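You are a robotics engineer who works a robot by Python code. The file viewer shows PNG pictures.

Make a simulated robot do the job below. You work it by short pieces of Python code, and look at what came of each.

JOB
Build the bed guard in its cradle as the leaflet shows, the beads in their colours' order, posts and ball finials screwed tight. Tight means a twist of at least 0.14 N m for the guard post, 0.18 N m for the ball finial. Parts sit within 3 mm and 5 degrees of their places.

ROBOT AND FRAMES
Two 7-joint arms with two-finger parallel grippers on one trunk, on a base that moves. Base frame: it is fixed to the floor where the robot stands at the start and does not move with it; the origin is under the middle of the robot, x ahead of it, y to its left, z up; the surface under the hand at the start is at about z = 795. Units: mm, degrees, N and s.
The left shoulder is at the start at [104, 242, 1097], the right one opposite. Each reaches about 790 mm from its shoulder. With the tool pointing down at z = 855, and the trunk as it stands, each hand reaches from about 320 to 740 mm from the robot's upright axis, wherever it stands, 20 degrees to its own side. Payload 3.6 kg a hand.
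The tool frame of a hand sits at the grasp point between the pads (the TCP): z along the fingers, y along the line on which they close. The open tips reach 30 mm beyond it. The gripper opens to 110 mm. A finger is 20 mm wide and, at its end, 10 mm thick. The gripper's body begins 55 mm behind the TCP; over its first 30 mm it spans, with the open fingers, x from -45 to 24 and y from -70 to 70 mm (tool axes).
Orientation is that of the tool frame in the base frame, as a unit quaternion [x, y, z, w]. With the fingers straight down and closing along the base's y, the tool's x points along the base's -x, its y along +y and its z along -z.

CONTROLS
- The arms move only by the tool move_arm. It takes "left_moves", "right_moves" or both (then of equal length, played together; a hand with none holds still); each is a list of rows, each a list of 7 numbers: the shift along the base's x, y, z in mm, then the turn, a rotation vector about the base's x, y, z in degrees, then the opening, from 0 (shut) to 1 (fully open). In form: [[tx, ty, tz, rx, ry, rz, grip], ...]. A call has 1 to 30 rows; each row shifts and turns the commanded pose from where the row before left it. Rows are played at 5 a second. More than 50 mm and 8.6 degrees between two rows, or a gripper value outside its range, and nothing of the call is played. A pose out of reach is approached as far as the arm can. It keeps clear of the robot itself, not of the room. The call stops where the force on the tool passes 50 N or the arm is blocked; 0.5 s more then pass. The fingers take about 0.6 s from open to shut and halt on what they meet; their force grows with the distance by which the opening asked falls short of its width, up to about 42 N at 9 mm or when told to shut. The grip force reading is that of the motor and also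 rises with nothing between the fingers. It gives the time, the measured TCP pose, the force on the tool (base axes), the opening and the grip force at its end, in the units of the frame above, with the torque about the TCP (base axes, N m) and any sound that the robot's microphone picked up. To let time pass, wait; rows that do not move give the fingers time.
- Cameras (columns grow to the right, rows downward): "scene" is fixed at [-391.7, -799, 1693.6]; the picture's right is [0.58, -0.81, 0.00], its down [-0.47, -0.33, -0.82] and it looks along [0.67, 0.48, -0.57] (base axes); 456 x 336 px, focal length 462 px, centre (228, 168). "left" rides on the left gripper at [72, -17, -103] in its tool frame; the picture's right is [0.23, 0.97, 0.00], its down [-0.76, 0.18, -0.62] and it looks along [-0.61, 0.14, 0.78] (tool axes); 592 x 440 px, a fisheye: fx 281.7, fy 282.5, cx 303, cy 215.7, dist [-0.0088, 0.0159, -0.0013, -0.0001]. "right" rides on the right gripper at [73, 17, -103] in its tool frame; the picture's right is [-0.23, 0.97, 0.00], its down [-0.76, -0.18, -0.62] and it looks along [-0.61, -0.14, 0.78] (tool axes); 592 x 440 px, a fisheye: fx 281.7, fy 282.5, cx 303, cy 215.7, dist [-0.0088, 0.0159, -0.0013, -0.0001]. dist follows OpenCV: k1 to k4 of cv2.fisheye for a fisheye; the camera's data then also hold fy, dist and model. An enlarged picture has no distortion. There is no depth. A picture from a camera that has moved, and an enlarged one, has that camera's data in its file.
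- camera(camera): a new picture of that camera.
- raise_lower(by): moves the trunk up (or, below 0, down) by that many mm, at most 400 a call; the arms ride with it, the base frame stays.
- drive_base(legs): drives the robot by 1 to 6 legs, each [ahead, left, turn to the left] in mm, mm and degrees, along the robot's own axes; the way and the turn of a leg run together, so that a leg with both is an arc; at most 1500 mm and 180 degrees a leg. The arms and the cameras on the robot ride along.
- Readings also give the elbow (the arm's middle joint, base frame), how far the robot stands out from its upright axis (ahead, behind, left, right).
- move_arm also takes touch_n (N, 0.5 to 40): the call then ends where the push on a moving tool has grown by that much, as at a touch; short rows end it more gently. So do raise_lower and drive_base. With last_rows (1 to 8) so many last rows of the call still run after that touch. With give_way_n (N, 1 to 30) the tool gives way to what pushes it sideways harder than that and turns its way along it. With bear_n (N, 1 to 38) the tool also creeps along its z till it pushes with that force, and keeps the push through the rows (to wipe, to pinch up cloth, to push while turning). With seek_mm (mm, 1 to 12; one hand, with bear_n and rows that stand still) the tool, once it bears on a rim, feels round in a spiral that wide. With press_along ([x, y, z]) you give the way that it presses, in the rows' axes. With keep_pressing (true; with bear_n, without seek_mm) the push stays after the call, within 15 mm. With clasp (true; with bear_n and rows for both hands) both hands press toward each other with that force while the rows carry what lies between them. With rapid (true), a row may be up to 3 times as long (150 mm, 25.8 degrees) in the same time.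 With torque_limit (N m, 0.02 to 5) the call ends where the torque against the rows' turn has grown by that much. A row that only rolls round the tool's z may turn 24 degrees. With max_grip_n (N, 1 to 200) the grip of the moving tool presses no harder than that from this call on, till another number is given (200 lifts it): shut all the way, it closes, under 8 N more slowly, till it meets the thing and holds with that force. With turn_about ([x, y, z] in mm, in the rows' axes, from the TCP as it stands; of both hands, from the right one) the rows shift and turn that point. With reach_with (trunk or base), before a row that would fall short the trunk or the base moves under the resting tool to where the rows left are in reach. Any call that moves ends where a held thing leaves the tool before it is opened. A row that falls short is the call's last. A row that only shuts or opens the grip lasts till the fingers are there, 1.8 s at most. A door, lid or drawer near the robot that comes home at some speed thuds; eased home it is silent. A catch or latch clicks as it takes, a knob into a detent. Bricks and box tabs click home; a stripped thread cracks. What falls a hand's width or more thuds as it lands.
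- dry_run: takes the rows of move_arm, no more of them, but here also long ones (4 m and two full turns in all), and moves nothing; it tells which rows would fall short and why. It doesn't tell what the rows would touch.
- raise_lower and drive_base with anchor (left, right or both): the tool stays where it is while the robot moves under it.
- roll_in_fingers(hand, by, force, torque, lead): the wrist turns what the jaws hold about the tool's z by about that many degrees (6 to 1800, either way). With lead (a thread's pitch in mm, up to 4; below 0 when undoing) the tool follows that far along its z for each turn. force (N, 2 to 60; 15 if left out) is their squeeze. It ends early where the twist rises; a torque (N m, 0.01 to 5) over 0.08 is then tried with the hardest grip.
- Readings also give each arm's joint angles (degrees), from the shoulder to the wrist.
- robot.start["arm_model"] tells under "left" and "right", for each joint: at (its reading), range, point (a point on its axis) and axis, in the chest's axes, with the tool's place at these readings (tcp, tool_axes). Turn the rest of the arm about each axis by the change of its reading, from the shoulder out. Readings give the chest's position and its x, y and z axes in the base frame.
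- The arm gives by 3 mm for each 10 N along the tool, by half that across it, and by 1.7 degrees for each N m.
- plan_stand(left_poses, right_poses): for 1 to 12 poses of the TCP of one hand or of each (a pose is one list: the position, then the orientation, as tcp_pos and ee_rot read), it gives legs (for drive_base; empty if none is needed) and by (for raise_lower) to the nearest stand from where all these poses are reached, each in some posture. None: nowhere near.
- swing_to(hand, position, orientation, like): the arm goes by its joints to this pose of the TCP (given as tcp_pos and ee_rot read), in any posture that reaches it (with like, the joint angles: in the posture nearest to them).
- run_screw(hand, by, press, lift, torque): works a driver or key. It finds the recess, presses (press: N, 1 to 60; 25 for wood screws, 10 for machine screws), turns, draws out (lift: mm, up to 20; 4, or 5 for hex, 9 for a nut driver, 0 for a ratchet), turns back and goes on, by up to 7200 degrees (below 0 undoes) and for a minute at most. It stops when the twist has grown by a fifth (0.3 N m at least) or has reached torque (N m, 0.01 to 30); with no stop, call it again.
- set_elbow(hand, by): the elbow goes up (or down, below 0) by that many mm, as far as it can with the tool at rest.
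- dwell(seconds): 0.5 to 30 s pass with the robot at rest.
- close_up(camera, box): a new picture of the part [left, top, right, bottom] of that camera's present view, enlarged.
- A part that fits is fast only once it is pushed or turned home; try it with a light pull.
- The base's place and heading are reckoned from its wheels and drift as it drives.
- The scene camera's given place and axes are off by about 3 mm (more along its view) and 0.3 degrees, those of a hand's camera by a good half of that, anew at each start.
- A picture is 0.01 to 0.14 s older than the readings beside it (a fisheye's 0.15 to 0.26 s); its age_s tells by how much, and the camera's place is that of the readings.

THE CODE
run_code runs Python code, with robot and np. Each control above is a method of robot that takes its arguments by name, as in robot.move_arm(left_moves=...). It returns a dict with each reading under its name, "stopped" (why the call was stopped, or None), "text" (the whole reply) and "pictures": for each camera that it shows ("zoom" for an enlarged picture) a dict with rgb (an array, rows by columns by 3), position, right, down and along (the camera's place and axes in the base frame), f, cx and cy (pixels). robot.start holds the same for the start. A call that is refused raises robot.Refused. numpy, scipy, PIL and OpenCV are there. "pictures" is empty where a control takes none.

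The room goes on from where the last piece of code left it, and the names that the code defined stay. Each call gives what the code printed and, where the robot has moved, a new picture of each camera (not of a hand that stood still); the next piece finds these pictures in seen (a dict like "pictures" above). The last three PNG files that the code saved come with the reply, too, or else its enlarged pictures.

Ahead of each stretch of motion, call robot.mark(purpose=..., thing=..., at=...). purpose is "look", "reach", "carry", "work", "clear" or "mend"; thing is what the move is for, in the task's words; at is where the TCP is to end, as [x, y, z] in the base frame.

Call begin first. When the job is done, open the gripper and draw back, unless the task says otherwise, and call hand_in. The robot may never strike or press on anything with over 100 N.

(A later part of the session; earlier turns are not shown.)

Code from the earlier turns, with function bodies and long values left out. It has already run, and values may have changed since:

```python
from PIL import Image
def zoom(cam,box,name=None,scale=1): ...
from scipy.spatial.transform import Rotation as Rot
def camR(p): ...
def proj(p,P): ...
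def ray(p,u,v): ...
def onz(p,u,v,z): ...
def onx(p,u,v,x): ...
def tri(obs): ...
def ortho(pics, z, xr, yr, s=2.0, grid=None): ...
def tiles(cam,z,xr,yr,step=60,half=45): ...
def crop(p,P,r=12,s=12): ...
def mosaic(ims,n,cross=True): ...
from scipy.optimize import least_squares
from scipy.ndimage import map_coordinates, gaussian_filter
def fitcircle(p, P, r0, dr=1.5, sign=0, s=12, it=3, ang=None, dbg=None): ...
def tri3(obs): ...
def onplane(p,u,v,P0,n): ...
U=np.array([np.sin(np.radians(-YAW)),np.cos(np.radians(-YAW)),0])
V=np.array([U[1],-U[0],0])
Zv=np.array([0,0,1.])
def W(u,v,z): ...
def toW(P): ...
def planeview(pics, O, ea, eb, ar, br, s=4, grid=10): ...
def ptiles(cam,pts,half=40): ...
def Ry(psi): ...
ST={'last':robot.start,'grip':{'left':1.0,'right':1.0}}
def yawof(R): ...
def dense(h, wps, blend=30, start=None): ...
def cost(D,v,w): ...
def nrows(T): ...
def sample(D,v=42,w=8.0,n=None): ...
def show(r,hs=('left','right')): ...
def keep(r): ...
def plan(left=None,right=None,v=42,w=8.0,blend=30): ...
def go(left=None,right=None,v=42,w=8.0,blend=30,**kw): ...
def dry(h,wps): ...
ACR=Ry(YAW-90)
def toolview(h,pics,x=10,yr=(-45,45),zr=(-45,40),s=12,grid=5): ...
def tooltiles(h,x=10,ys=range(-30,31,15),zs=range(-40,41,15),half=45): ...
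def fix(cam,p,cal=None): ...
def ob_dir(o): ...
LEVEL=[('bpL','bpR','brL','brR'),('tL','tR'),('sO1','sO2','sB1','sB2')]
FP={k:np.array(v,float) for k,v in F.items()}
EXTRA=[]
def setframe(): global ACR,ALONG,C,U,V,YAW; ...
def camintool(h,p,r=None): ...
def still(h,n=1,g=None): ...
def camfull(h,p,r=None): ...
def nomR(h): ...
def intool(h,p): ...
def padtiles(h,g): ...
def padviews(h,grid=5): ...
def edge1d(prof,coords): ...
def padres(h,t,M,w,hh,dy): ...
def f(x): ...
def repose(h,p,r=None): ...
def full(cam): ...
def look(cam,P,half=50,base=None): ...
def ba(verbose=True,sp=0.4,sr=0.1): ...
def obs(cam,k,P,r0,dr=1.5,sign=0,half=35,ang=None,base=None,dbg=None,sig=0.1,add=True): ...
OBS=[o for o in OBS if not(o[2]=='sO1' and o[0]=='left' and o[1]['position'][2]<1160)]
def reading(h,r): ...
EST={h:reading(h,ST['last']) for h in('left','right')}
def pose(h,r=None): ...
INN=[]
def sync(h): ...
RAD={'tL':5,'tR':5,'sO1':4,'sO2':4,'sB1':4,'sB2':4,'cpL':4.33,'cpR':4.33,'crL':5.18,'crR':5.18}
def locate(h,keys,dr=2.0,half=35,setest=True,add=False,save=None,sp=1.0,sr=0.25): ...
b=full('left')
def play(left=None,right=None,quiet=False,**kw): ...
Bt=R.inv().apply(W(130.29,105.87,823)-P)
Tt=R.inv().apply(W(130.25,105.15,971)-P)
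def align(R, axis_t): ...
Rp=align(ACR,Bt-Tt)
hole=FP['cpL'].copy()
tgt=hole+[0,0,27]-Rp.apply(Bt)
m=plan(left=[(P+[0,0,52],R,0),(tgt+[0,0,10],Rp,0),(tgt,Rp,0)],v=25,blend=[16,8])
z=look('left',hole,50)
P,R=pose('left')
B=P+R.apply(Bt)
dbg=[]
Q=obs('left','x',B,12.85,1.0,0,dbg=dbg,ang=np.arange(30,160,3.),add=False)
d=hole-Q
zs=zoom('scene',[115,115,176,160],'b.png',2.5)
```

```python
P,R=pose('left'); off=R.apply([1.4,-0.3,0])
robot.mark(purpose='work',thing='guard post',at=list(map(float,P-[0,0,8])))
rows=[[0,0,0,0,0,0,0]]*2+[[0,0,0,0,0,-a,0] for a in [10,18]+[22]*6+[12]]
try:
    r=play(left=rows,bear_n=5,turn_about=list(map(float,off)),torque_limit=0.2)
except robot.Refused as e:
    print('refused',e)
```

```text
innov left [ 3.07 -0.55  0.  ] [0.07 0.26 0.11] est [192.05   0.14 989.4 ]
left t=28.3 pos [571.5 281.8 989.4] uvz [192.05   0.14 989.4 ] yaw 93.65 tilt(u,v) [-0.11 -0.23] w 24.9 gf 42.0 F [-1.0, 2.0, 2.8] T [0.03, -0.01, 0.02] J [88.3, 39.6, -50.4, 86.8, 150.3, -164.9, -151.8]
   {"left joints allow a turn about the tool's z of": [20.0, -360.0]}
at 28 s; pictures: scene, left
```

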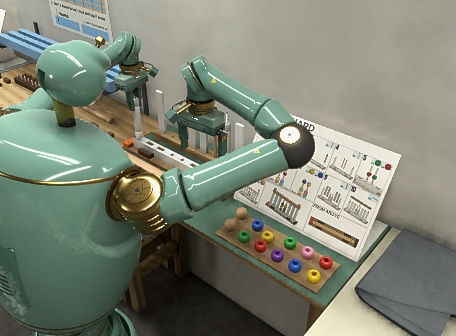

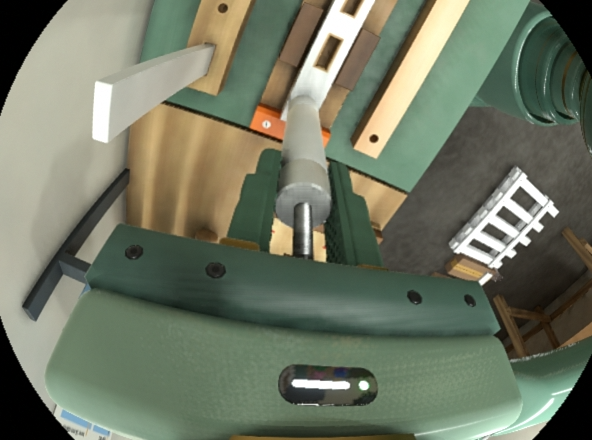

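```python
def faceview(p,P,hr=22,zr=(-10,40),s=12,grid=None):
    d=np.asarray(P)-p['position']; d[2]=0; d/=np.linalg.norm(d); e=np.array([d[1],-d[0],0])
    return planeview(p,[P[0],P[1],0],e,Zv,[-hr,hr],[P[2]+zr[0],P[2]+zr[1]],s,grid)
zs_prev=fix('scene',zs); zs=fix('scene',zoom('scene',[115,115,176,160]))
POSTV=[faceview(zs_prev,hole,zr=(-20,40),grid=5),faceview(zs,hole,zr=(-20,40),grid=5)]
mosaic(POSTV,2,False).save('a.png')
def profile_shift(p1,p2,P,zr):
    A=[np.asarray(faceview(p,P,6,zr,20)).astype(float).mean((1,2)) for p in(p1,p2)]
    A=[np.gradient(gaussian_filter(a,3)) for a in A]; c=np.correlate(A[1],A[0],'full'); return -(c.argmax()-len(A[0])+1)/20
print(profile_shift(zs_prev,zs,hole,(10,40)))
```

```text
-1.0
at 28 s; pictures: a.png
```

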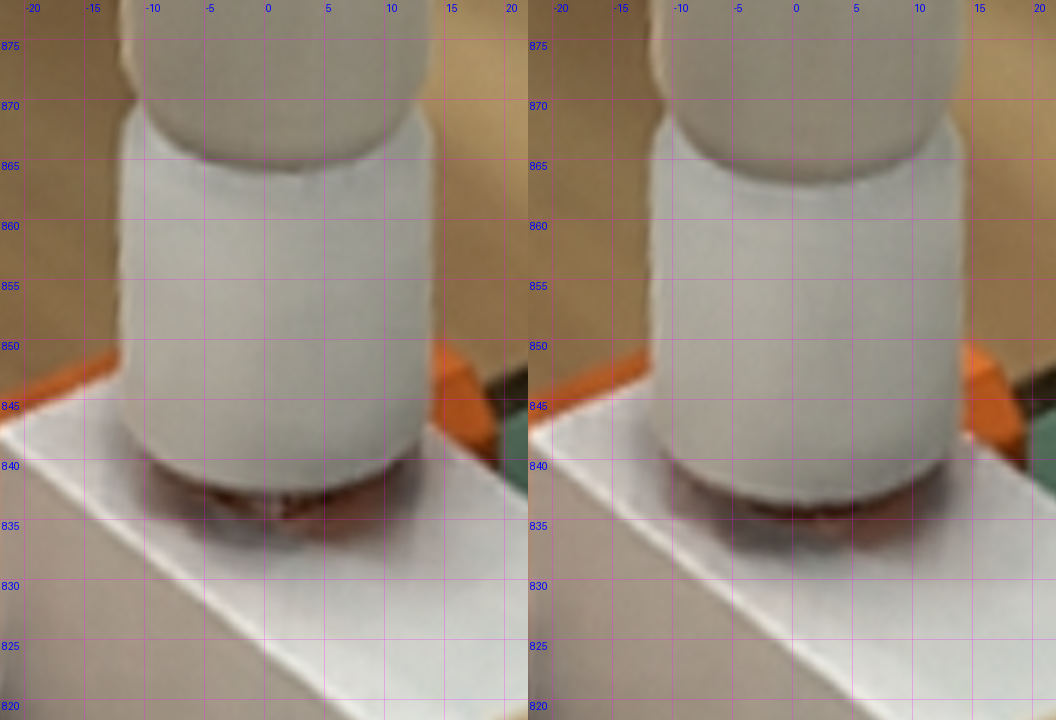

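```python
P,R=pose('left'); d=W(190.6,0.3,P[2]-0.5)-P; g=35/110
rows=[[0,0,0,0,0,0,g],[d[0],d[1],d[2],0,0,6,g]]+[[0,0,0,0,0,a,g] for a in [16]+[23]*6+[12]]
robot.mark(purpose='work',thing='guard post',at=list(map(float,W(190.6,0.3,984))))
r=play(left=rows+still('left',1,35))
r=keep(robot.roll_in_fingers(hand='left',by=540,force=15,torque=0.2,lead=2.0)); sync('left'); show(r,['left']); ST['grip']['left']=r['left_gripper_width']/110
zs_prev=zs; zs=fix('scene',zoom('scene',[115,115,176,160])); print(profile_shift(zs_prev,zs,hole,(10,40)))
POSTV.append(faceview(zs,hole,zr=(-20,40),grid=5)); mosaic(POSTV[-2:],2,False).save('a.png')
```

```text
innov left [-0.91  0.43 -3.3 ] [ 0.19  0.32 -0.02] est [190.24   0.47 987.58]
left t=31.6 pos [571.9 279.4 985.6] uvz [189.69   0.73 985.6 ] yaw -94.37 tilt(u,v) [ 0.24 -0.09] w 34.9 gf 0.0 F [-0.3, -0.8, -0.3] T [0.04, -0.03, 0.02] J [117.2, 45.9, -96.5, 87.1, 137.5, -115.3, -15.1]
   {"left joints allow a turn about the tool's z of": [190.0, -210.0]}
left t=68.0 pos [572.7 279.5 985.8] uvz [189.85   1.52 985.8 ] yaw -95.35 tilt(u,v) [-0.16  0.01] w 39.2 gf 0.1 F [-1.4, 0.2, 0.0] T [-0.01, -0.04, -0.02] J [116.8, 45.8, -96.1, 86.6, 137.5, -115.3, -16.4]
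   {'fingers rolled': 540.0, 'strokes': 5}
-1.85
at 68 s; pictures: scene, left, a.png
```

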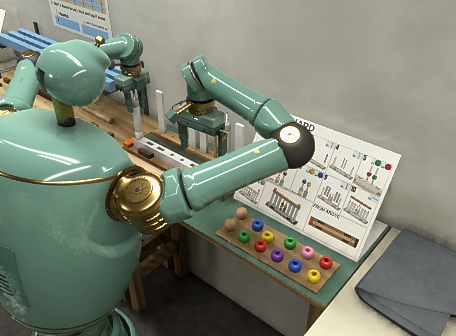

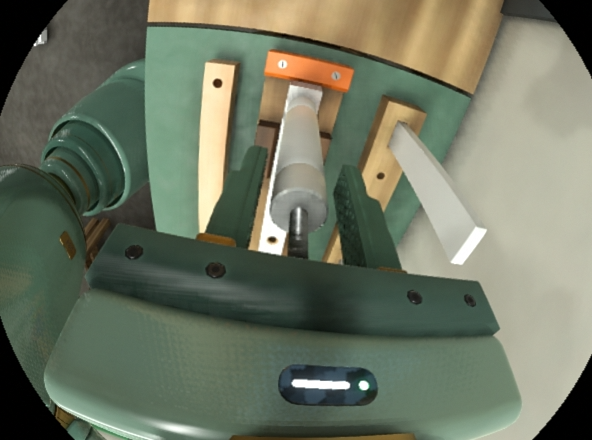

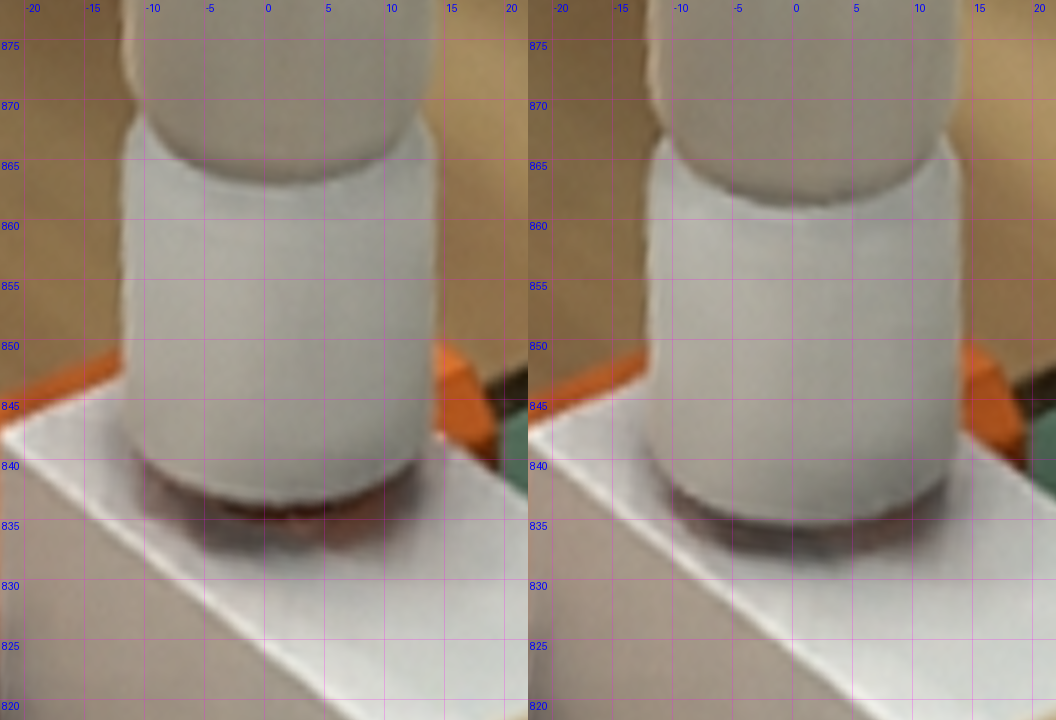

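```python
def posttop(h,P,r=12.9,dr=2.5,save=None):
    # the post's top rim, fitted on the side that faces the hand camera
    b=full(h); c=b['position']-P; a=np.degrees(np.arctan2(c[1],c[0])); dbg=[]
    Q=obs(h,'top',P,r,dr,0,base=b,dbg=dbg,ang=np.r_[a-120:a-85:3,a+85:a+120:3,a-60:a+60:6],add=False,half=55)
    if save: dbg[0].save(save)
    return Q
P,R=locate('left',['tL','sO1','sO2'])
Q=posttop('left',W(190.5,-0.5,991),dr=1.5,save='a.png'); print('post - tcp',toW(Q)-toW(P))
def turnrows(total,g,lead=0,first=None,top=23.5):
    # total: degrees about the base's z (below 0 = clockwise from above)
    n=int(np.ceil(abs(total)/top))+1; wgt=np.ones(n); wgt[0]=wgt[-1]=0.5; a=wgt/wgt.sum()*total
    return [[0,0,float(lead*x/360),0,0,float(x),g/110] for x in a]
```

```text
tL off(u,v) [-1.73  0.08] r 4.97 e 0.02 
   sO1 off(u,v) [-1.58  0.55] r 3.97 e 0.02 
   sO2 off(u,v) [-1.65  0.17] r 3.96 e 0.02 
left located uvz [191.     1.56 984.59] yaw -95.39 tilt [-0.06 -0.12] | reading [189.85   1.52 985.8 ] est [189.85   1.52 985.8 ] sd [0.5  0.56 0.33 0.2  0.17 0.06] cost 2.7
left top uvz [190.63  -0.17 991.  ] r 12.60 e 0.08
post - tcp [-0.38 -1.72  6.41]
at 68 s; pictures: a.png
```

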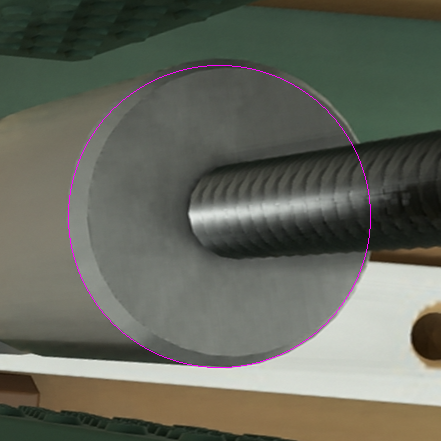

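```python
def stroke(h,back,fwd,gopen,shift=(0,0,0),grip=10,tl=0.09,rise=0.0,opened=False):
    rows=[] if opened else still(h,1,gopen)
    rows+=turnrows(back,gopen)
    if np.linalg.norm(shift)>0 or rise: rows=rows[:(0 if opened else 1)]+[[float(shift[0]),float(shift[1]),float(shift[2]+rise),0,0,4,gopen/110]]+turnrows(back-4,gopen)
    r=play(**{h:rows+still(h,1,0)},max_grip_n=grip,quiet=True)
    if r['stopped']: show(r,[h]); return r
    print('gripped',r[h+'_gripper_width'],r[h+'_finger_force'],'F',r[h+'_ft_force'],'T',r[h+'_torque'])
    r=play(**{h:turnrows(-fwd,0,1.25)},torque_limit=tl)
    return r
robot.mark(purpose='work',thing='guard post',at=list(map(float,W(190.4,0.1,982))))
r=stroke('left',165,330,35,shift=-0.5*U-1.4*V,opened=True)
zs_prev=zs; zs=fix('scene',zoom('scene',[115,115,176,160])); print(profile_shift(zs_prev,zs,hole,(10,40)))
```

```text
gripped 25.0 10.7 F [0.0, 1.8, -0.2] T [-0.01, -0.06, 0.04]
  innov left [-0.55 -1.16  0.65] [-0.01  0.   -0.27] est [189.6    0.23 983.85]
left t=74.7 pos [570.2 278.9 984.5] uvz [189.05  -0.93 984.5 ] yaw 99.49 tilt(u,v) [0.09 0.07] w 24.9 gf 11.0 F [-0.1, 0.3, 1.1] T [-0.01, 0.0, 0.01] J [91.8, 41.9, -58.1, 87.3, 140.9, -149.6, -158.2]
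   {"left joints allow a turn about the tool's z of": [20.0, -360.0]}
-1.4
at 75 s; pictures: scene, left, 602_zoom.png
```

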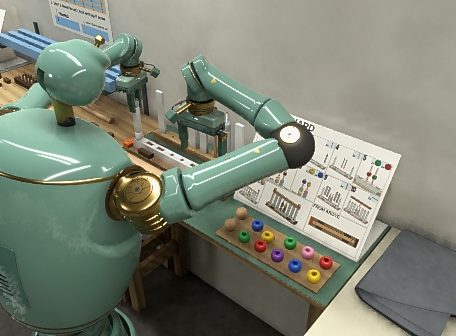

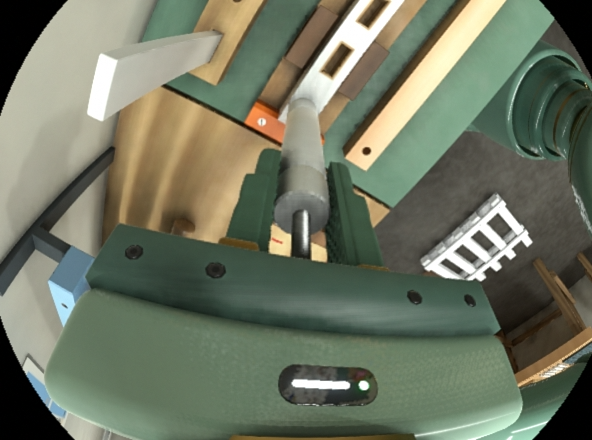

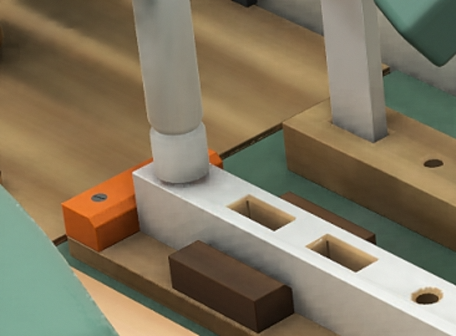

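```python
for i in range(2):
    r=stroke('left',330,330,35)
    zs_prev=zs; zs=fix('scene',zoom('scene',[115,115,176,160])); dz=profile_shift(zs_prev,zs,hole,(10,40)); print('sank',dz)
    if r['stopped'] or dz>-0.8: break
POSTV.append(faceview(zs,hole,zr=(-20,40),grid=5)); mosaic(POSTV[-2:],2,False).save('a.png')
```

```text
gripped 25.0 9.9 F [0.7, 2.3, 2.3] T [0.01, -0.01, -0.03]
  innov left [ 0.02 -0.56 -0.22] [-0.07  0.01 -0.13] est [189.33  -0.39 982.92]
left t=83.3 pos [570.2 279.2 982.7] uvz [189.35  -0.95 982.7 ] yaw 99.57 tilt(u,v) [0.09 0.07] w 25.0 gf 10.0 F [0.0, -1.6, 1.2] T [0.0, -0.02, 0.02] J [90.7, 41.5, -56.3, 87.5, 141.8, -152.0, -156.4]
   {"left joints allow a turn about the tool's z of": [20.0, -360.0]}
sank -1.2
gripped 25.5 9.3 F [0.1, -0.3, 1.3] T [0.04, -0.02, 0.05]
  innov left [ 0.54  1.17 -0.31] [  0.04   0.31 -85.33] est [189.87   0.51 981.1 ]
STOPPED: stopped in row 5 (left hand): the torque grew by the amount asked; the commanded pose is now the measured one
left t=89.6 pos [571.7 279.6 981.1] uvz [189.87   0.51 981.1 ] yaw 14.48 tilt(u,v) [ 0.22 -0.05] w 25.2 gf 8.7 F [-0.7, 0.2, -0.5] T [0.0, 0.04, -0.01] J [125.6, 44.6, -109.6, 87.3, 139.0, -105.7, 87.6]
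   {"left joints allow a turn about the tool's z of": [300.0, -100.0], 'stopped in row 5 (left hand)': 'the torque grew by the amount asked; the commanded pose is now the measured one'}
sank 0.55
at 90 s; pictures: scene, left, a.png
```

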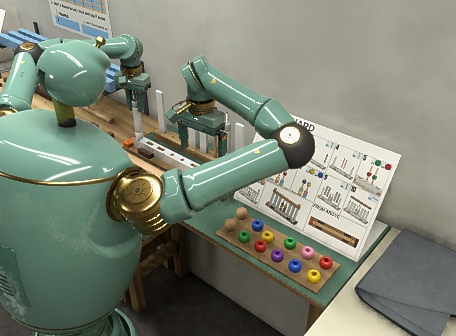

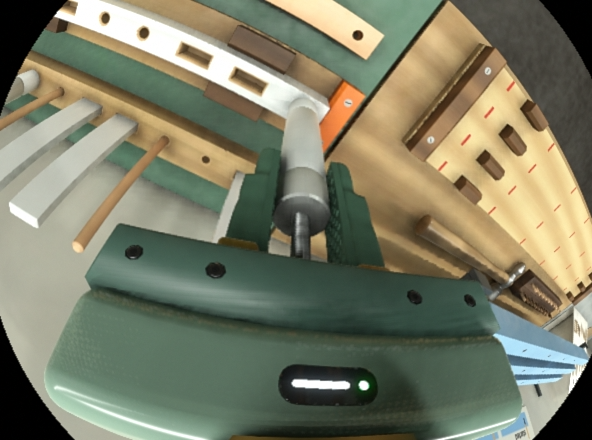

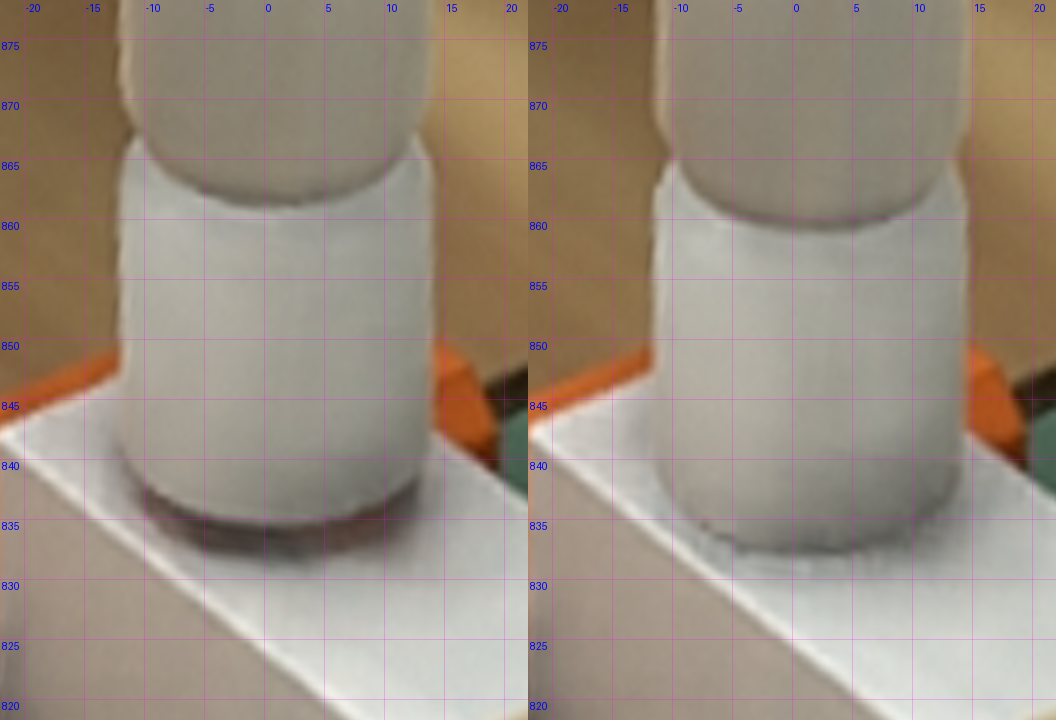

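```python
r=play(left=still('left',3,0),max_grip_n=22,quiet=True); print(r['left_finger_force'],r['left_torque'],r['left_ft_force'])
tot=0; step=1.0
for i in range(3):
    r=play(left=[[0,0,0,0,0,-step/2,0]]*2+still('left',2),torque_limit=0.25,quiet=True); tot+=step
    print(tot,r['stopped'],'yaw %.2f'%yawof(reading('left',r)[1]),r['left_torque'],r['left_ft_force'],r['left_finger_force'])
    if r['stopped'] or abs(r['left_torque'][2])>0.19: break
    step=2.0 if abs(r['left_torque'][2])>0.08 else 3.0
print(r['text'])
```

```text
20.2 [-0.01, -0.01, 0.04] [0.2, -0.5, 0.0]
1.0 None yaw 13.78 [0.02, -0.05, 0.07] [0.2, 1.1, -0.3] 19.4
4.0 None yaw 10.67 [0.02, 0.0, 0.03] [-0.2, 1.6, 0.7] 19.8
7.0 None yaw 7.57 [0.07, -0.02, 0.11] [0.6, 1.2, 0.1] 19.5
time_s: 93.0
left_tcp_pos: [571.0, 279.4, 984.0]
left_ee_rot: [-0.066, 0.998, 0.001, 0.003]
left_ft_force: [0.6, 1.2, 0.1]
left_mean force: [-0.17, 0.75, 0.04]
left_torque: [0.07, -0.02, 0.11]
left_gripper_width: 24.8
left_finger_force: 19.5
left_joint angles: [124.7, 44.9, -107.9, 87.7, 138.5, -106.6, 81.6]
left_elbow: [330.5, 442.2, 1177.5]
right_tcp_pos: [375.9, -166.2, 1071.5]
right_ee_rot: [0.0, 1.0, 0.0, -0.001]
right_ft_force: [0.2, -1.2, 0.1]
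right_mean force: [-0.12, 0.27, -0.04]
right_torque: [0.01, 0.04, 0.01]
right_gripper_width: 110.2
right_finger_force: 0.1
right_joint angles: [127.7, 45.5, -82.0, 125.6, -104.4, 124.2, -139.6]
right_elbow: [321.0, -444.4, 1200.6]
left joints allow a turn about the tool's z of: [290.0, -110.0]
trunk travel left (down, up): [-215.0, 548.0]
robot x, y, heading: [3.0, -0.9, 0.0]
stands out: [624.0, 270.0, 516.0, 509.0]
chest position: [85.0, 0.4, 1101.0]
chest axes: [[0.9721, 0.0, -0.2348], [-0.0001, 1.0, -0.0002], [0.2348, 0.0002, 0.9721]]
at 93 s; pictures: scene, left
```

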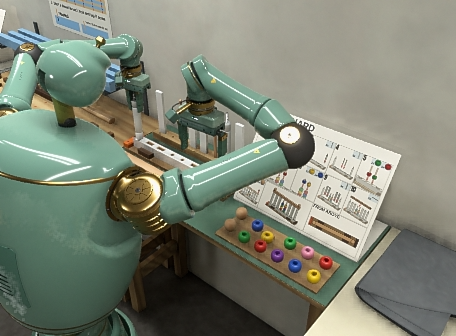

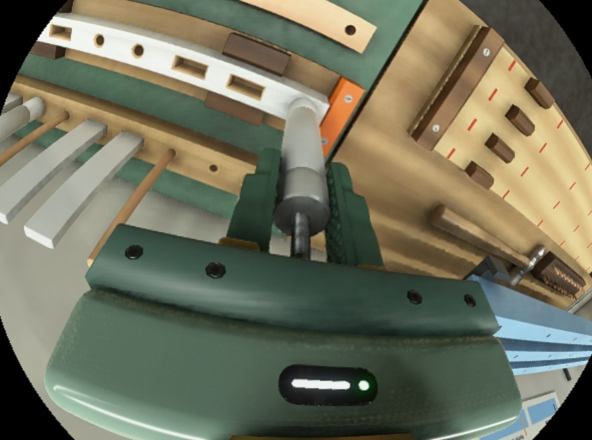

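```python
for i in range(8):
    r=play(left=[[0,0,0,0,0,-2,0]]*3+still('left',1),torque_limit=0.2,quiet=True,max_grip_n=30); tot+=6
    print(tot,r['stopped'],'yaw %.2f'%yawof(reading('left',r)[1]),r['left_tcp_pos'],r['left_torque'],r['left_ft_force'],r['left_finger_force'],[k for k in r if 'sound' in k or 'heard' in k])
    if r['stopped'] or abs(r['left_torque'][2])>0.2: break
```

```text
13.0 None yaw 1.83 [570.8, 279.7, 984.0] [0.04, -0.04, 0.15] [-0.9, 2.0, 0.0] 24.7 []
19.0 None yaw -3.90 [571.2, 279.5, 984.0] [0.01, -0.06, 0.19] [-0.8, 1.1, 0.1] 24.7 []
25.0 None yaw -9.98 [570.9, 279.7, 984.0] [-0.01, -0.05, 0.24] [0.0, 3.0, 0.3] 25.6 []
at 96 s; pictures: scene, left
```

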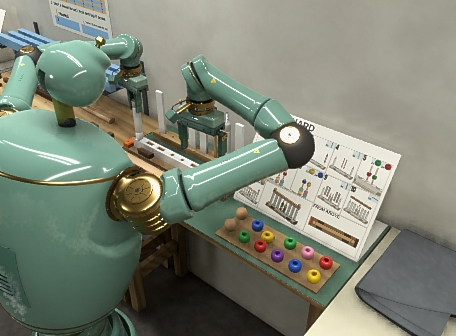

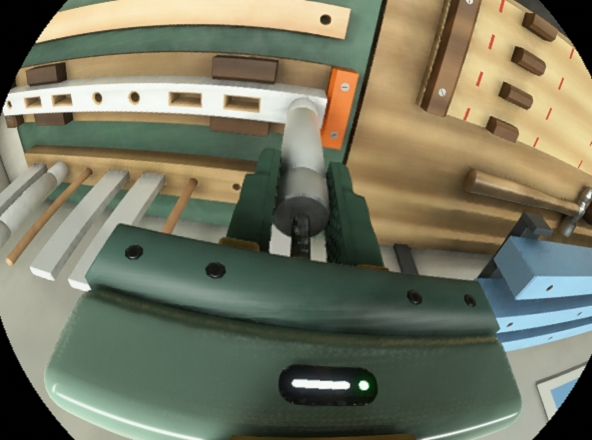

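```python
sync('left'); P,R=pose('left')
robot.mark(purpose='clear',thing='guard post',at=list(map(float,P+[0,0,80])))
r=play(left=still('left',1,42),max_grip_n=200,quiet=True)
robot.mark(purpose='reach',thing='guard post',at=list(map(float,W(-130,105,965))))
m=plan(left=[(W(190.3,0.3,1076),R,42),(W(78,105,1072),ACR,26),(W(78,105,1026),ACR,26)],
       right=[(W(-130,105,1072),ACR,46),(W(-130,105,1048),ACR,46)],blend={'left':[12,25],'right':[12]})
print(len(m['left']))
print(robot.dry_run(left_moves=m['left'],right_moves=m['right'])['text'])
r=play(left=m['left']+still('left',2,26),right=m['right']+still('right',2,46))
```

```text
16
every row is in reach
  innov left [ 0.51  1.58 -0.8 ] [-0.49 -0.14 -0.19] est [  78.36  106.1  1025.44]
  innov right [ 0.31 -0.14  0.1 ] [ 0.08  0.08 -0.19] est [-129.78  104.9  1048.07]
left t=101.7 pos [ 668.5  160.1 1025.2] uvz [  78.51  106.58 1025.2 ] yaw -94.78 tilt(u,v) [-0.48  0.18] w 25.8 gf 0.1 F [0.1, 0.8, 0.0] T [0.0, -0.02, -0.02] J [111.5, 12.0, -78.6, 42.4, 133.7, -131.4, -16.2]
right t=101.7 pos [ 650.1  -47.3 1048.1] uvz [-129.69  104.86 1048.1 ] yaw -94.78 tilt(u,v) [ 0.08 -0.08] w 46.5 gf 0.1 F [-0.5, 0.3, -0.1] T [0.01, -0.02, -0.01] J [119.7, -5.5, -96.5, 28.2, -119.1, 125.1, -95.1]
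   {"left joints allow a turn about the tool's z of": [170.0, -200.0], "right joints allow a turn about the tool's z of": [270.0, -80.0]}
at 102 s; pictures: scene, right, left
```

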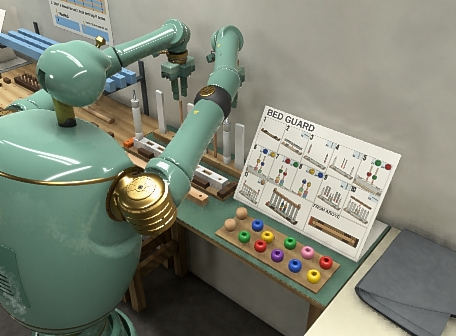

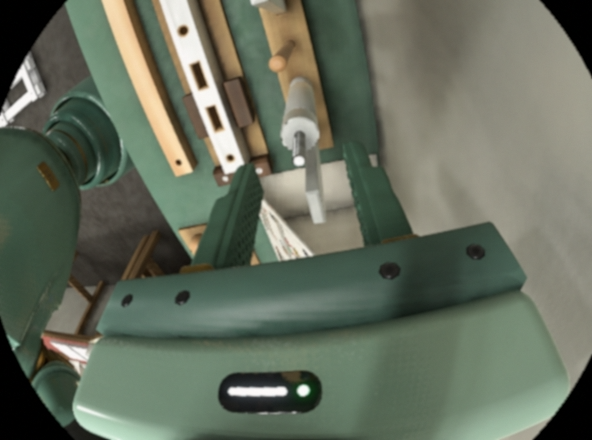

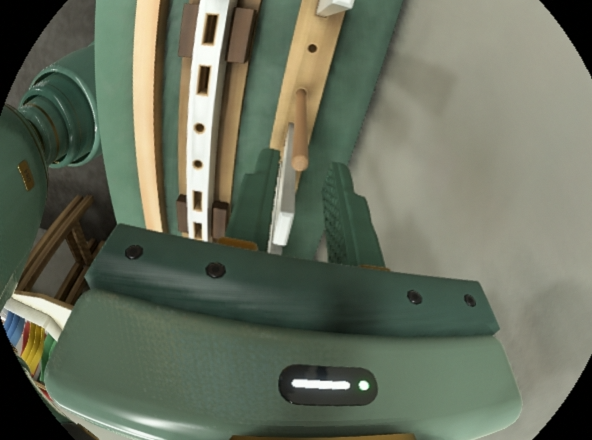

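```python
z=zoom('scene',[250,105,345,185],'a.png',2.6)
b=full('right'); dbg=[]
FP['cpR']=FP['cpL']+(FP['crR']-FP['cpL'])*380/214
for k in('tR','sB1','sB2','cpR','crR'):
    obs('right',k,FP[k],RAD[k],2,0 if k[0]=='s' else 1,base=b,dbg=dbg); print('     FP',toW(FP[k]))
Qb=obs('right','postRbase',W(-130,105,823),12.85,1.5,0,base=b,dbg=dbg,ang=np.arange(30,160,3.),add=False)
Qt=obs('right','postRtop',W(-130,105,971),12.9,1.5,0,base=b,dbg=dbg,ang=np.r_[-30:35:3,150:230:3],add=False)
mosaic(dbg,4,False).save('b.png')
```

```text
right tR uvz [-183.81  -87.09  818.49] r 4.93 e 0.02
     FP [-183.91  -84.17  818.49]
right sB1 uvz [-225.77   24.29  822.69] r 2.30 e 0.25
     FP [-225.03   24.98  822.69]
right sB2 uvz [-225.29  -26.51  822.69] r 2.71 e 0.36
     FP [-224.99  -24.98  822.69]
right cpR uvz [-188.21    0.09  836.18] r 2.90 e 0.25
     FP [-189.37    0.59  836.18]
right crR uvz [-23.1   -2.03 836.18] r 5.91 e 0.22
     FP [-23.37   0.42 836.18]
right postRbase uvz [-129.58  103.22  823.  ] r 12.91 e 0.02
right postRtop uvz [-130.15  103.3   971.  ] r 13.03 e 0.01
at 102 s; pictures: a.png, b.png
```

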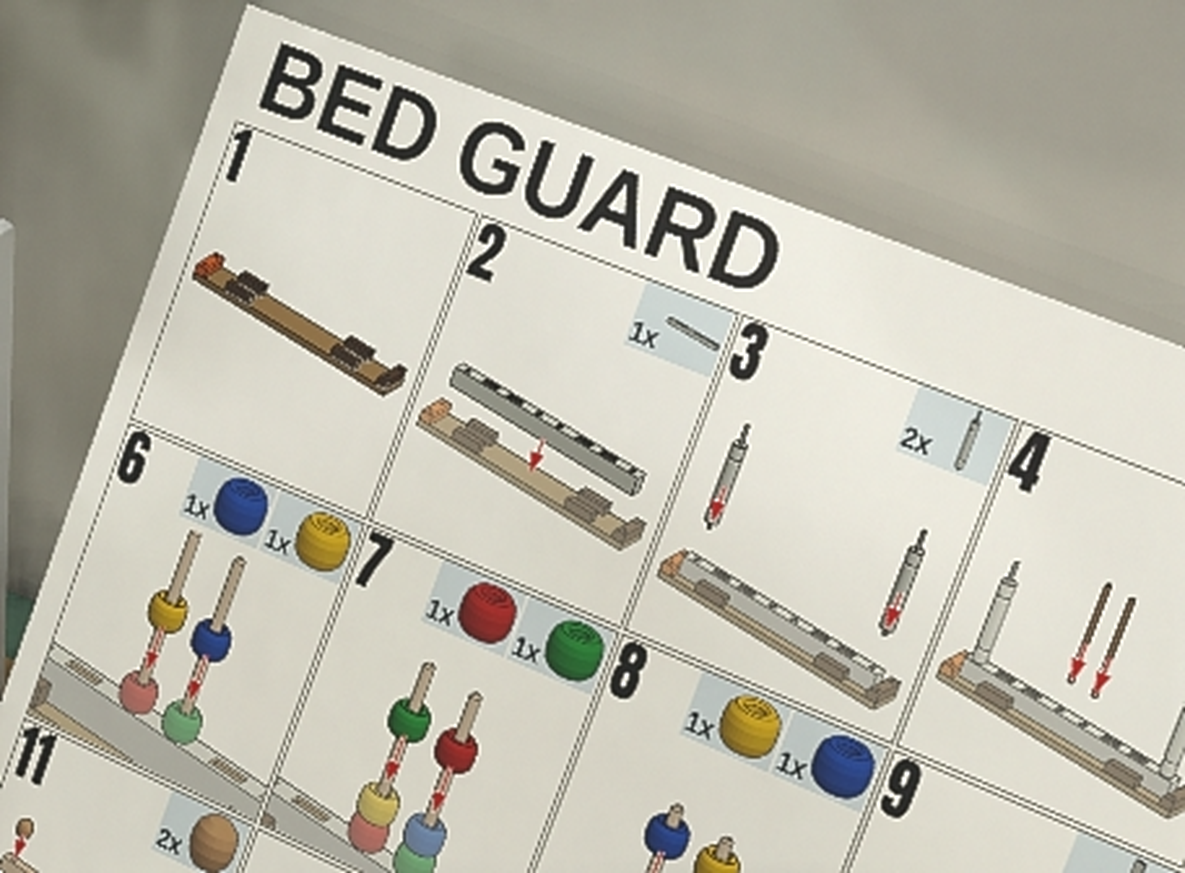

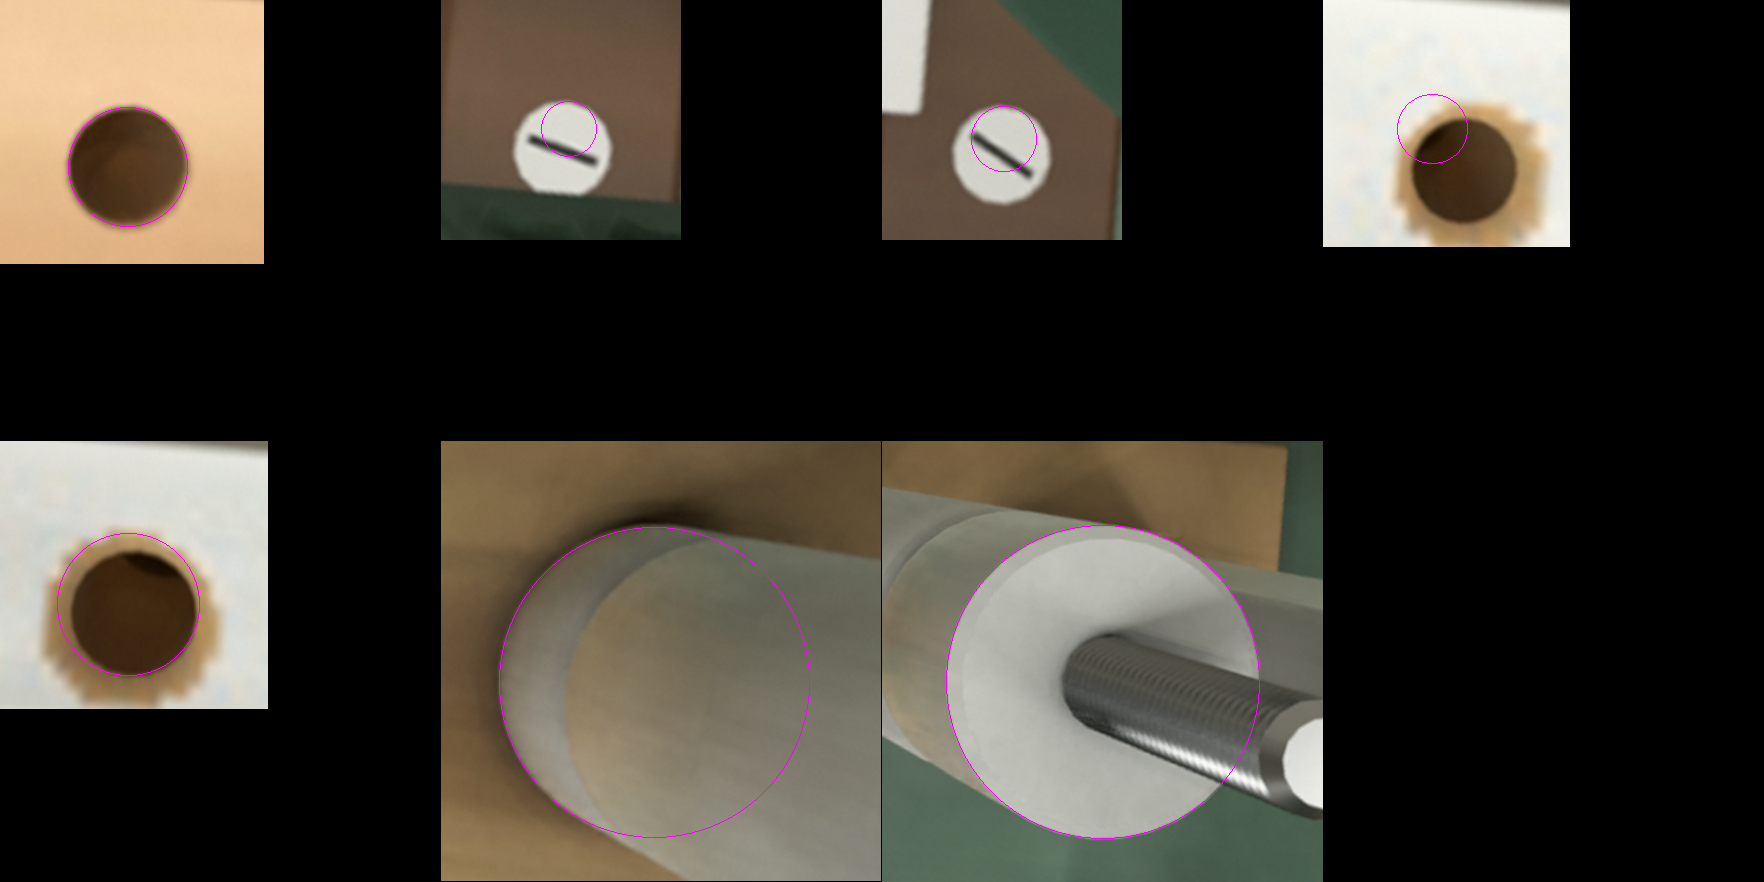

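```python
OBS=[o for o in OBS if not(o[0]=='right' and o[1]['position'][2]<1160)]
def coarse(p,P,r0,search=5,sign=0,ang=None,s=6):
    P=np.array(P,float); R=r0+search+2
    im=gaussian_filter(np.asarray(ortho(p,P[2],[P[0]-R,P[0]+R],[P[1]-R,P[1]+R],s)).astype(float),(1,1,0))
    th=np.radians(np.arange(0,360,8.) if ang is None else ang); g=np.arange(-search,search+.01,0.25); cx,cy=np.meshgrid(g,g,indexing='ij')
    def samp(r): 
        X=cx[...,None]+r*np.cos(th); Y=cy[...,None]+r*np.sin(th)
        return np.stack([map_coordinates(im[...,j],[(R-X)*s-.5,(R-Y)*s-.5],order=1,mode='nearest') for j in range(3)],-1)
    d=samp(r0+0.4)-samp(r0-0.4); d=np.linalg.norm(d,axis=-1) if sign==0 else np.maximum(sign*d.sum(-1),0)
    sc=np.sqrt(d).mean(-1); i=np.unravel_index(sc.argmax(),sc.shape); return P+[cx[i],cy[i],0]
def obs(cam,k,P,r0,dr=4,sign=0,half=35,ang=None,base=None,dbg=None,sig=0.1,add=False,quiet=False):
    z=look(cam,P,half,base); P1=coarse(z,P,r0,dr,sign,ang); Q,r_,e=fitcircle(z,P1,r0,0.6,sign,ang=ang,dbg=dbg)
    ok=e<0.07 and abs(r_-r0)<0.3
    if not quiet: print('  ',cam,k,'uvz',toW(Q),'off',(toW(Q)-toW(P))[:2],'r %.2f e %.2f'%(r_,e),'' if ok else 'POOR')
    if add and ok: OBS.append((cam,z,k,Q,sig)); FP.setdefault(k,Q)
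    obs.last=(z,ok,r_); return Q
def locate(h,keys,dr=4.0,half=35,setest=True,add=False,save=None,sp=1.0,sr=0.15):
    b=full(h); dbg=[]; D=[]; P0,Q0=pose(h)
    for k in keys:
        Q=obs(h,k,FP[k],RAD[k],dr,0 if k[0]=='s' else 1,half,base=b,dbg=dbg,add=add); z,ok,_=obs.last
        if ok: D.append((Q0.inv().apply(z['position']-P0),Q0.inv().apply((Q-z['position'])/np.linalg.norm(Q-z['position'])),FP[k]))
    if save: mosaic(dbg,5,False).save(save)
    Pm,Rm=reading(h,ST['last'])
    def f(x):
        P=Pm+x[:3]; R=Rot.from_rotvec(np.radians(x[3:]))*Rm
        return np.concatenate([np.cross(X-P-R.apply(c),R.apply(d))/(0.1) for c,d,X in D]+[x[:3]/sp,x[3:]/sr])
    o=least_squares(f,np.zeros(6)); x=o.x; P=Pm+x[:3]; R=Rot.from_rotvec(np.radians(x[3:]))*Rm; z=R.as_matrix()[:,2]
    print(h,'located uvz',toW(P),'yaw %.2f'%yawof(R),'tilt',np.degrees([z@U,z@V]),'| reading',toW(Pm),'cost %.1f'%o.cost)
    if setest: EST[h]=(P,R)
    return P,R
sync('right'); sync('left')
b=full('right'); dbg=[]
for k in('tR','sB1','sB2'): obs('right',k,FP[k],RAD[k],5,0 if k[0]=='s' else 1,base=b,dbg=dbg,add=True)
for k,k2 in(('cpR','dpR'),('crR','drR')): obs('right',k2,FP[k],RAD[k],5,1,base=b,dbg=dbg,add=True)
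b=full('left')
for k,k2 in(('crL','drL'),('crR','drR')): obs('left',k2,FP[k],RAD[k],5,1,base=b,dbg=dbg,add=True)
obs('left','kpL',W(130.3,105.3,822),4.5,4,1,base=b,dbg=dbg)
b=full('scene')
for k in('sB1','sB2'): obs('scene',k,FP[k],RAD[k],5,0,half=30,base=b,dbg=dbg,add=True,sig=0.2)
mosaic(dbg,5,False).save('b.png')
```

```text
right tR uvz [-183.65  -87.19  818.49] off [ 0.25 -3.02] r 4.93 e 0.03 
   right sB1 uvz [-225.27   22.42  822.69] off [-0.24 -2.56] r 3.99 e 0.03 
   right sB2 uvz [-225.11  -27.99  822.69] off [-0.11 -3.  ] r 4.01 e 0.00 
   right dpR uvz [-191.04   -3.28  836.18] off [-1.67 -3.87] r 4.35 e 0.00 
   right drR uvz [-23.48  -2.83 836.18] off [-0.12 -3.26] r 5.19 e 0.00 
   left drL uvz [ 20.77   0.39 836.18] off [-3.76 -0.05] r 5.22 e 0.00 
   left drR uvz [-27.54   0.4  836.18] off [-4.18 -0.02] r 5.22 e 0.00 
   left kpL uvz [128.51 105.47 822.  ] off [-1.79  0.17] r 4.70 e 0.00 
   scene sB1 uvz [-225.33   26.16  822.69] off [-0.29  1.17] r 3.80 e 0.13 POOR
   scene sB2 uvz [-225.18  -23.76  822.69] off [-0.19  1.22] r 3.92 e 0.09 POOR
at 102 s; pictures: b.png
```

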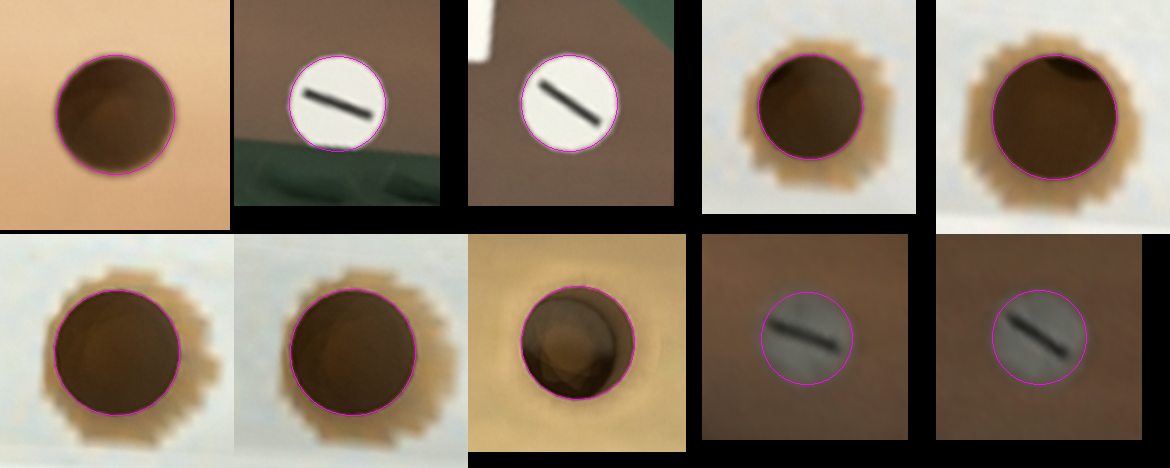

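```python
LEVEL[-1]=('cpL','crL','crR','dpR','drR','drL')
FP.pop('cpR')
EXTRA.append(lambda c,X:[(np.linalg.norm(X['dpR']-X['drR'])-166)/0.1,(np.linalg.norm(X['drL']-X['drR'])-48)/0.05,(np.linalg.norm(X['crL']-X['crR'])-48)/0.05,(np.linalg.norm(X['tL']-X['tR'])-380)/0.2,
   (np.linalg.norm(X['sB1']-X['sB2'])-50)/0.05,(np.linalg.norm(X['sO1']-X['sO2'])-50)/0.05,*((X['drR']-X['crR'])/0.5),
   np.cross(X['drL']-X['drR'],X['dpR']-X['drR'])[2]/166/0.05])
RAD.update(dpR=4.33,drR=5.18,drL=5.18)
pp=ba(('d','s','t','c'),sp=1.2,sr=0.12); print(pp[1]); setframe()
P,R=locate('right',['tR','sB1','sB2','dpR','drR'])
b=full('right')
Qb=obs('right','postRbase',W(-130,105,823),12.87,3,0,base=b,ang=np.arange(30,160,3.))
Qt=obs('right','postRtop',W(-130,105,971),12.87,3,0,base=b,ang=np.r_[-30:35:3,150:230:3])
```

```text
left [-0.01 -0.06 -0.44 -0.    0.08 -0.04]
right [ 0.01 -0.03  0.2   0.   -0.05  0.02]
scene [-0.28  0.18  0.03  0.05  0.1   0.03]
cpL [571.71 279.95 837.81] uvz [190.23   0.5  837.81] +- [0.77 0.72 0.8 ] res [0.01]
crL [558.36 114.44 837.81] uvz [ 24.18   0.45 837.81] +- [0.75 0.73 0.8 ] res [0.01]
crR [554.4   66.61 837.8 ] uvz [-23.82   0.34 837.8 ] +- [0.76 0.73 0.8 ] res [0.02]
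dpR [540.52 -99.93 837.82] uvz [-190.93   -0.15  837.82] +- [0.75 0.71 0.8 ] res [0.02]
drL [557.9  113.38 837.82] uvz [ 23.09   0.07 837.82] +- [0.74 0.71 0.81] res [0.02]
drR [554.    65.55 837.81] uvz [-24.91   0.03 837.81] +- [0.72 0.71 0.8 ] res [0.02 0.01]
sB1 [ 562.78 -136.37  823.2 ] uvz [-225.48   24.95  823.2 ] +- [0.75 0.74 0.86] res [0.02 0.02 0.06]
sB2 [ 512.93 -132.29  823.23] uvz [-225.4   -25.05  823.23] +- [0.75 0.73 0.85] res [0.02 0.03 0.06]
sO1 [598.9  312.2  823.21] uvz [224.55  25.01 823.21] +- [0.78 0.74 0.86] res [0.03 0.06 0.   0.01]
sO2 [549.06 316.25 823.21] uvz [224.59 -24.99 823.21] +- [0.78 0.75 0.86] res [0.   0.04 0.  ]
tL [487.82 292.04 818.93] uvz [195.55 -84.09 818.93] +- [0.78 0.72 0.79] res [0.01 0.08 0.03]
tR [457.31 -86.63 818.89] uvz [-184.35  -84.16  818.89] +- [0.74 0.71 0.8 ] res [0.02 0.01 0.05]
[[-0.   -0.14 -0.56  0.01  0.11 -0.09]
 [-1.12  0.06  0.14 -0.   -0.04  0.1 ]
 [-0.07  0.04  0.    0.01  0.02  0.01]
 [ 0.14  0.28 -1.33  0.05  0.07 -0.1 ]
 [ 1.34 -0.47  1.11  0.01 -0.1   0.04]
 [-0.31 -1.26 -0.61 -0.06  0.04 -0.03]]
C [555.92  89.95   0.  ] YAW -4.604647680972048
   right tR uvz [-183.26  -86.55  818.89] off [ 0.67 -2.44] r 4.92 e 0.04 
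   right sB1 uvz [-224.72   22.95  823.2 ] off [ 0.32 -2.06] r 3.99 e 0.04 
   right sB2 uvz [-224.64  -27.33  823.23] off [ 0.33 -2.33] r 4.00 e 0.00 
   right dpR uvz [-190.05   -2.27  837.82] off [ 0.45 -2.16] r 4.32 e 0.00 
   right drR uvz [-23.39  -1.86 837.81] off [ 1.09 -1.91] r 5.17 e 0.00 
right located uvz [-129.9   106.23 1047.01] yaw -94.69 tilt [ 0.05 -0.02] | reading [-129.24  104.9  1048.1 ] cost 2.4
   right postRbase uvz [-129.69  105.11  823.  ] off [0.31 0.11] r 12.91 e 0.04 
   right postRtop uvz [-130.01  105.11  971.  ] off [-0.01  0.11] r 12.98 e 0.00
at 102 s; pictures: 651_zoom.png, 653_zoom.png, 654_zoom.png
```

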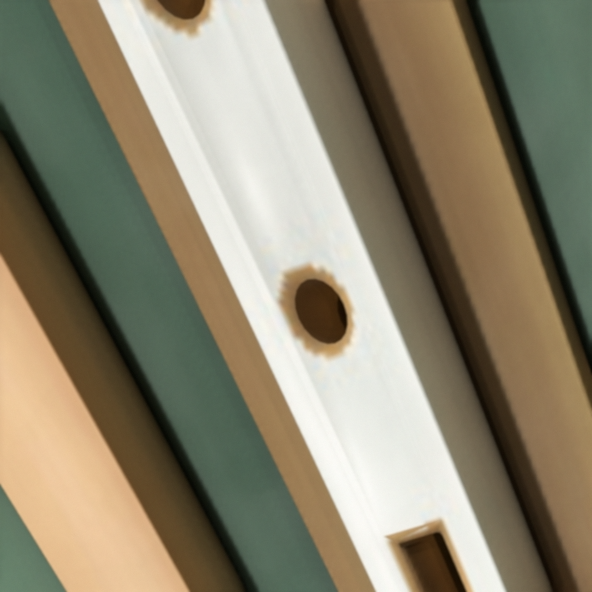

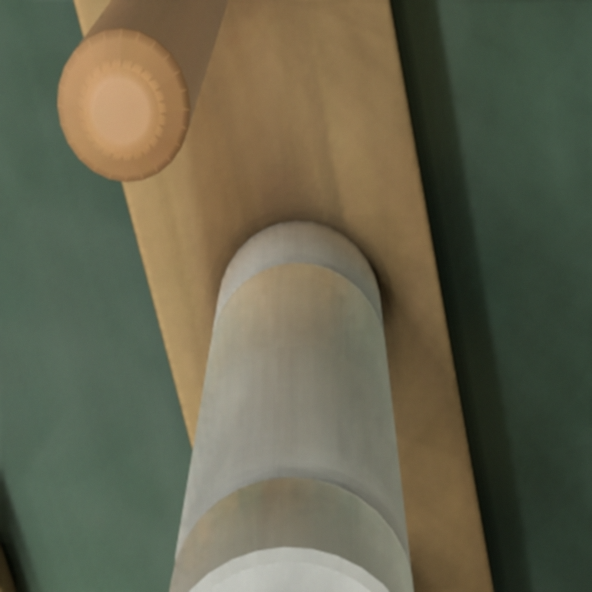

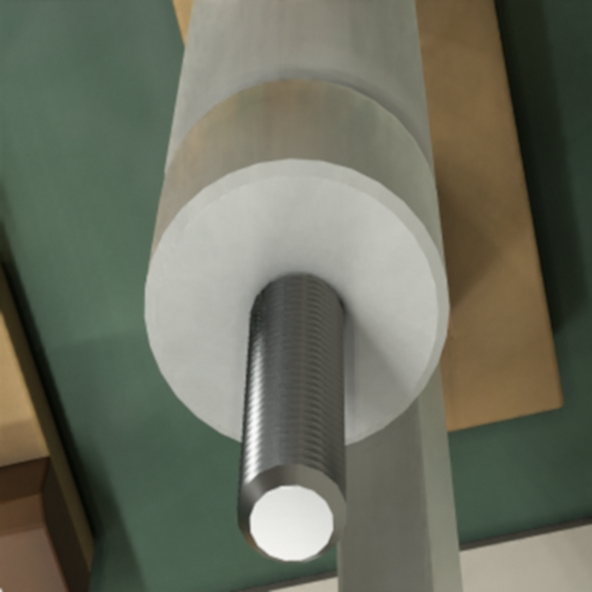

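```python
def tiny(): Image.new('RGB',(8,8)).save('t.png')
pR=W(-129.7,105.1,0)
robot.mark(purpose='reach',thing='guard post',at=list(map(float,pR+[0,0,966])))
m=plan(right=[(pR+[0,0,1015],ACR,42),(pR+[0,0,966],ACR,36)],v=25)
r=play(right=m['right']+still('right',1,36)+still('right',3,0))
P,R=locate('right',['tR','sB2','dpR','drR'])
b=full('right'); dbg=[]
Qb=obs('right','postRbase',W(-130,105,823.5),12.87,3,0,base=b,ang=np.arange(30,160,3.),dbg=dbg)
Qt=obs('right','postRtop',W(-130,105,971.7),12.87,3,0,base=b,ang=np.arange(30,150,3.),dbg=dbg,half=50)
mosaic(dbg,2,False).save('a.png')
```

```text
innov right [-0.43 -1.24  1.9 ] [ 0.01  0.16 -0.18] est [-130.    104.23  967.33]
right t=104.1 pos [649.  -48.1 967.9] uvz [-130.13  103.86  967.9 ] yaw -94.78 tilt(u,v) [-0.01 -0.16] w 24.5 gf 42.5 F [-0.2, -0.8, 1.1] T [0.01, 0.01, 0.01] J [111.0, 0.5, -91.9, 41.8, -122.4, 116.0, -82.5]
   {"right joints allow a turn about the tool's z of": [260.0, -90.0]}
   right tR uvz [-183.89  -84.45  818.89] off [ 0.04 -0.34] r 4.90 e 0.04 
   right sB2 uvz [-225.09  -25.48  823.23] off [-0.12 -0.48] r 3.98 e 0.04 
   right dpR uvz [-190.49   -0.48  837.82] off [ 0.01 -0.38] r 4.31 e 0.00 
   right drR uvz [-24.78  -0.22 837.81] off [-0.31 -0.27] r 5.15 e 0.00 
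right located uvz [-129.83  104.73  967.74] yaw -94.75 tilt [ 0.04 -0.13] | reading [-130.13  103.86  967.9 ] cost 1.2
   right postRbase uvz [-129.79  105.2   823.5 ] off [0.21 0.2 ] r 12.89 e 0.04 
   right postRtop uvz [-130.08  104.72  971.7 ] off [-0.08 -0.28] r 12.90 e 0.00
at 104 s; pictures: scene, right, a.png
```

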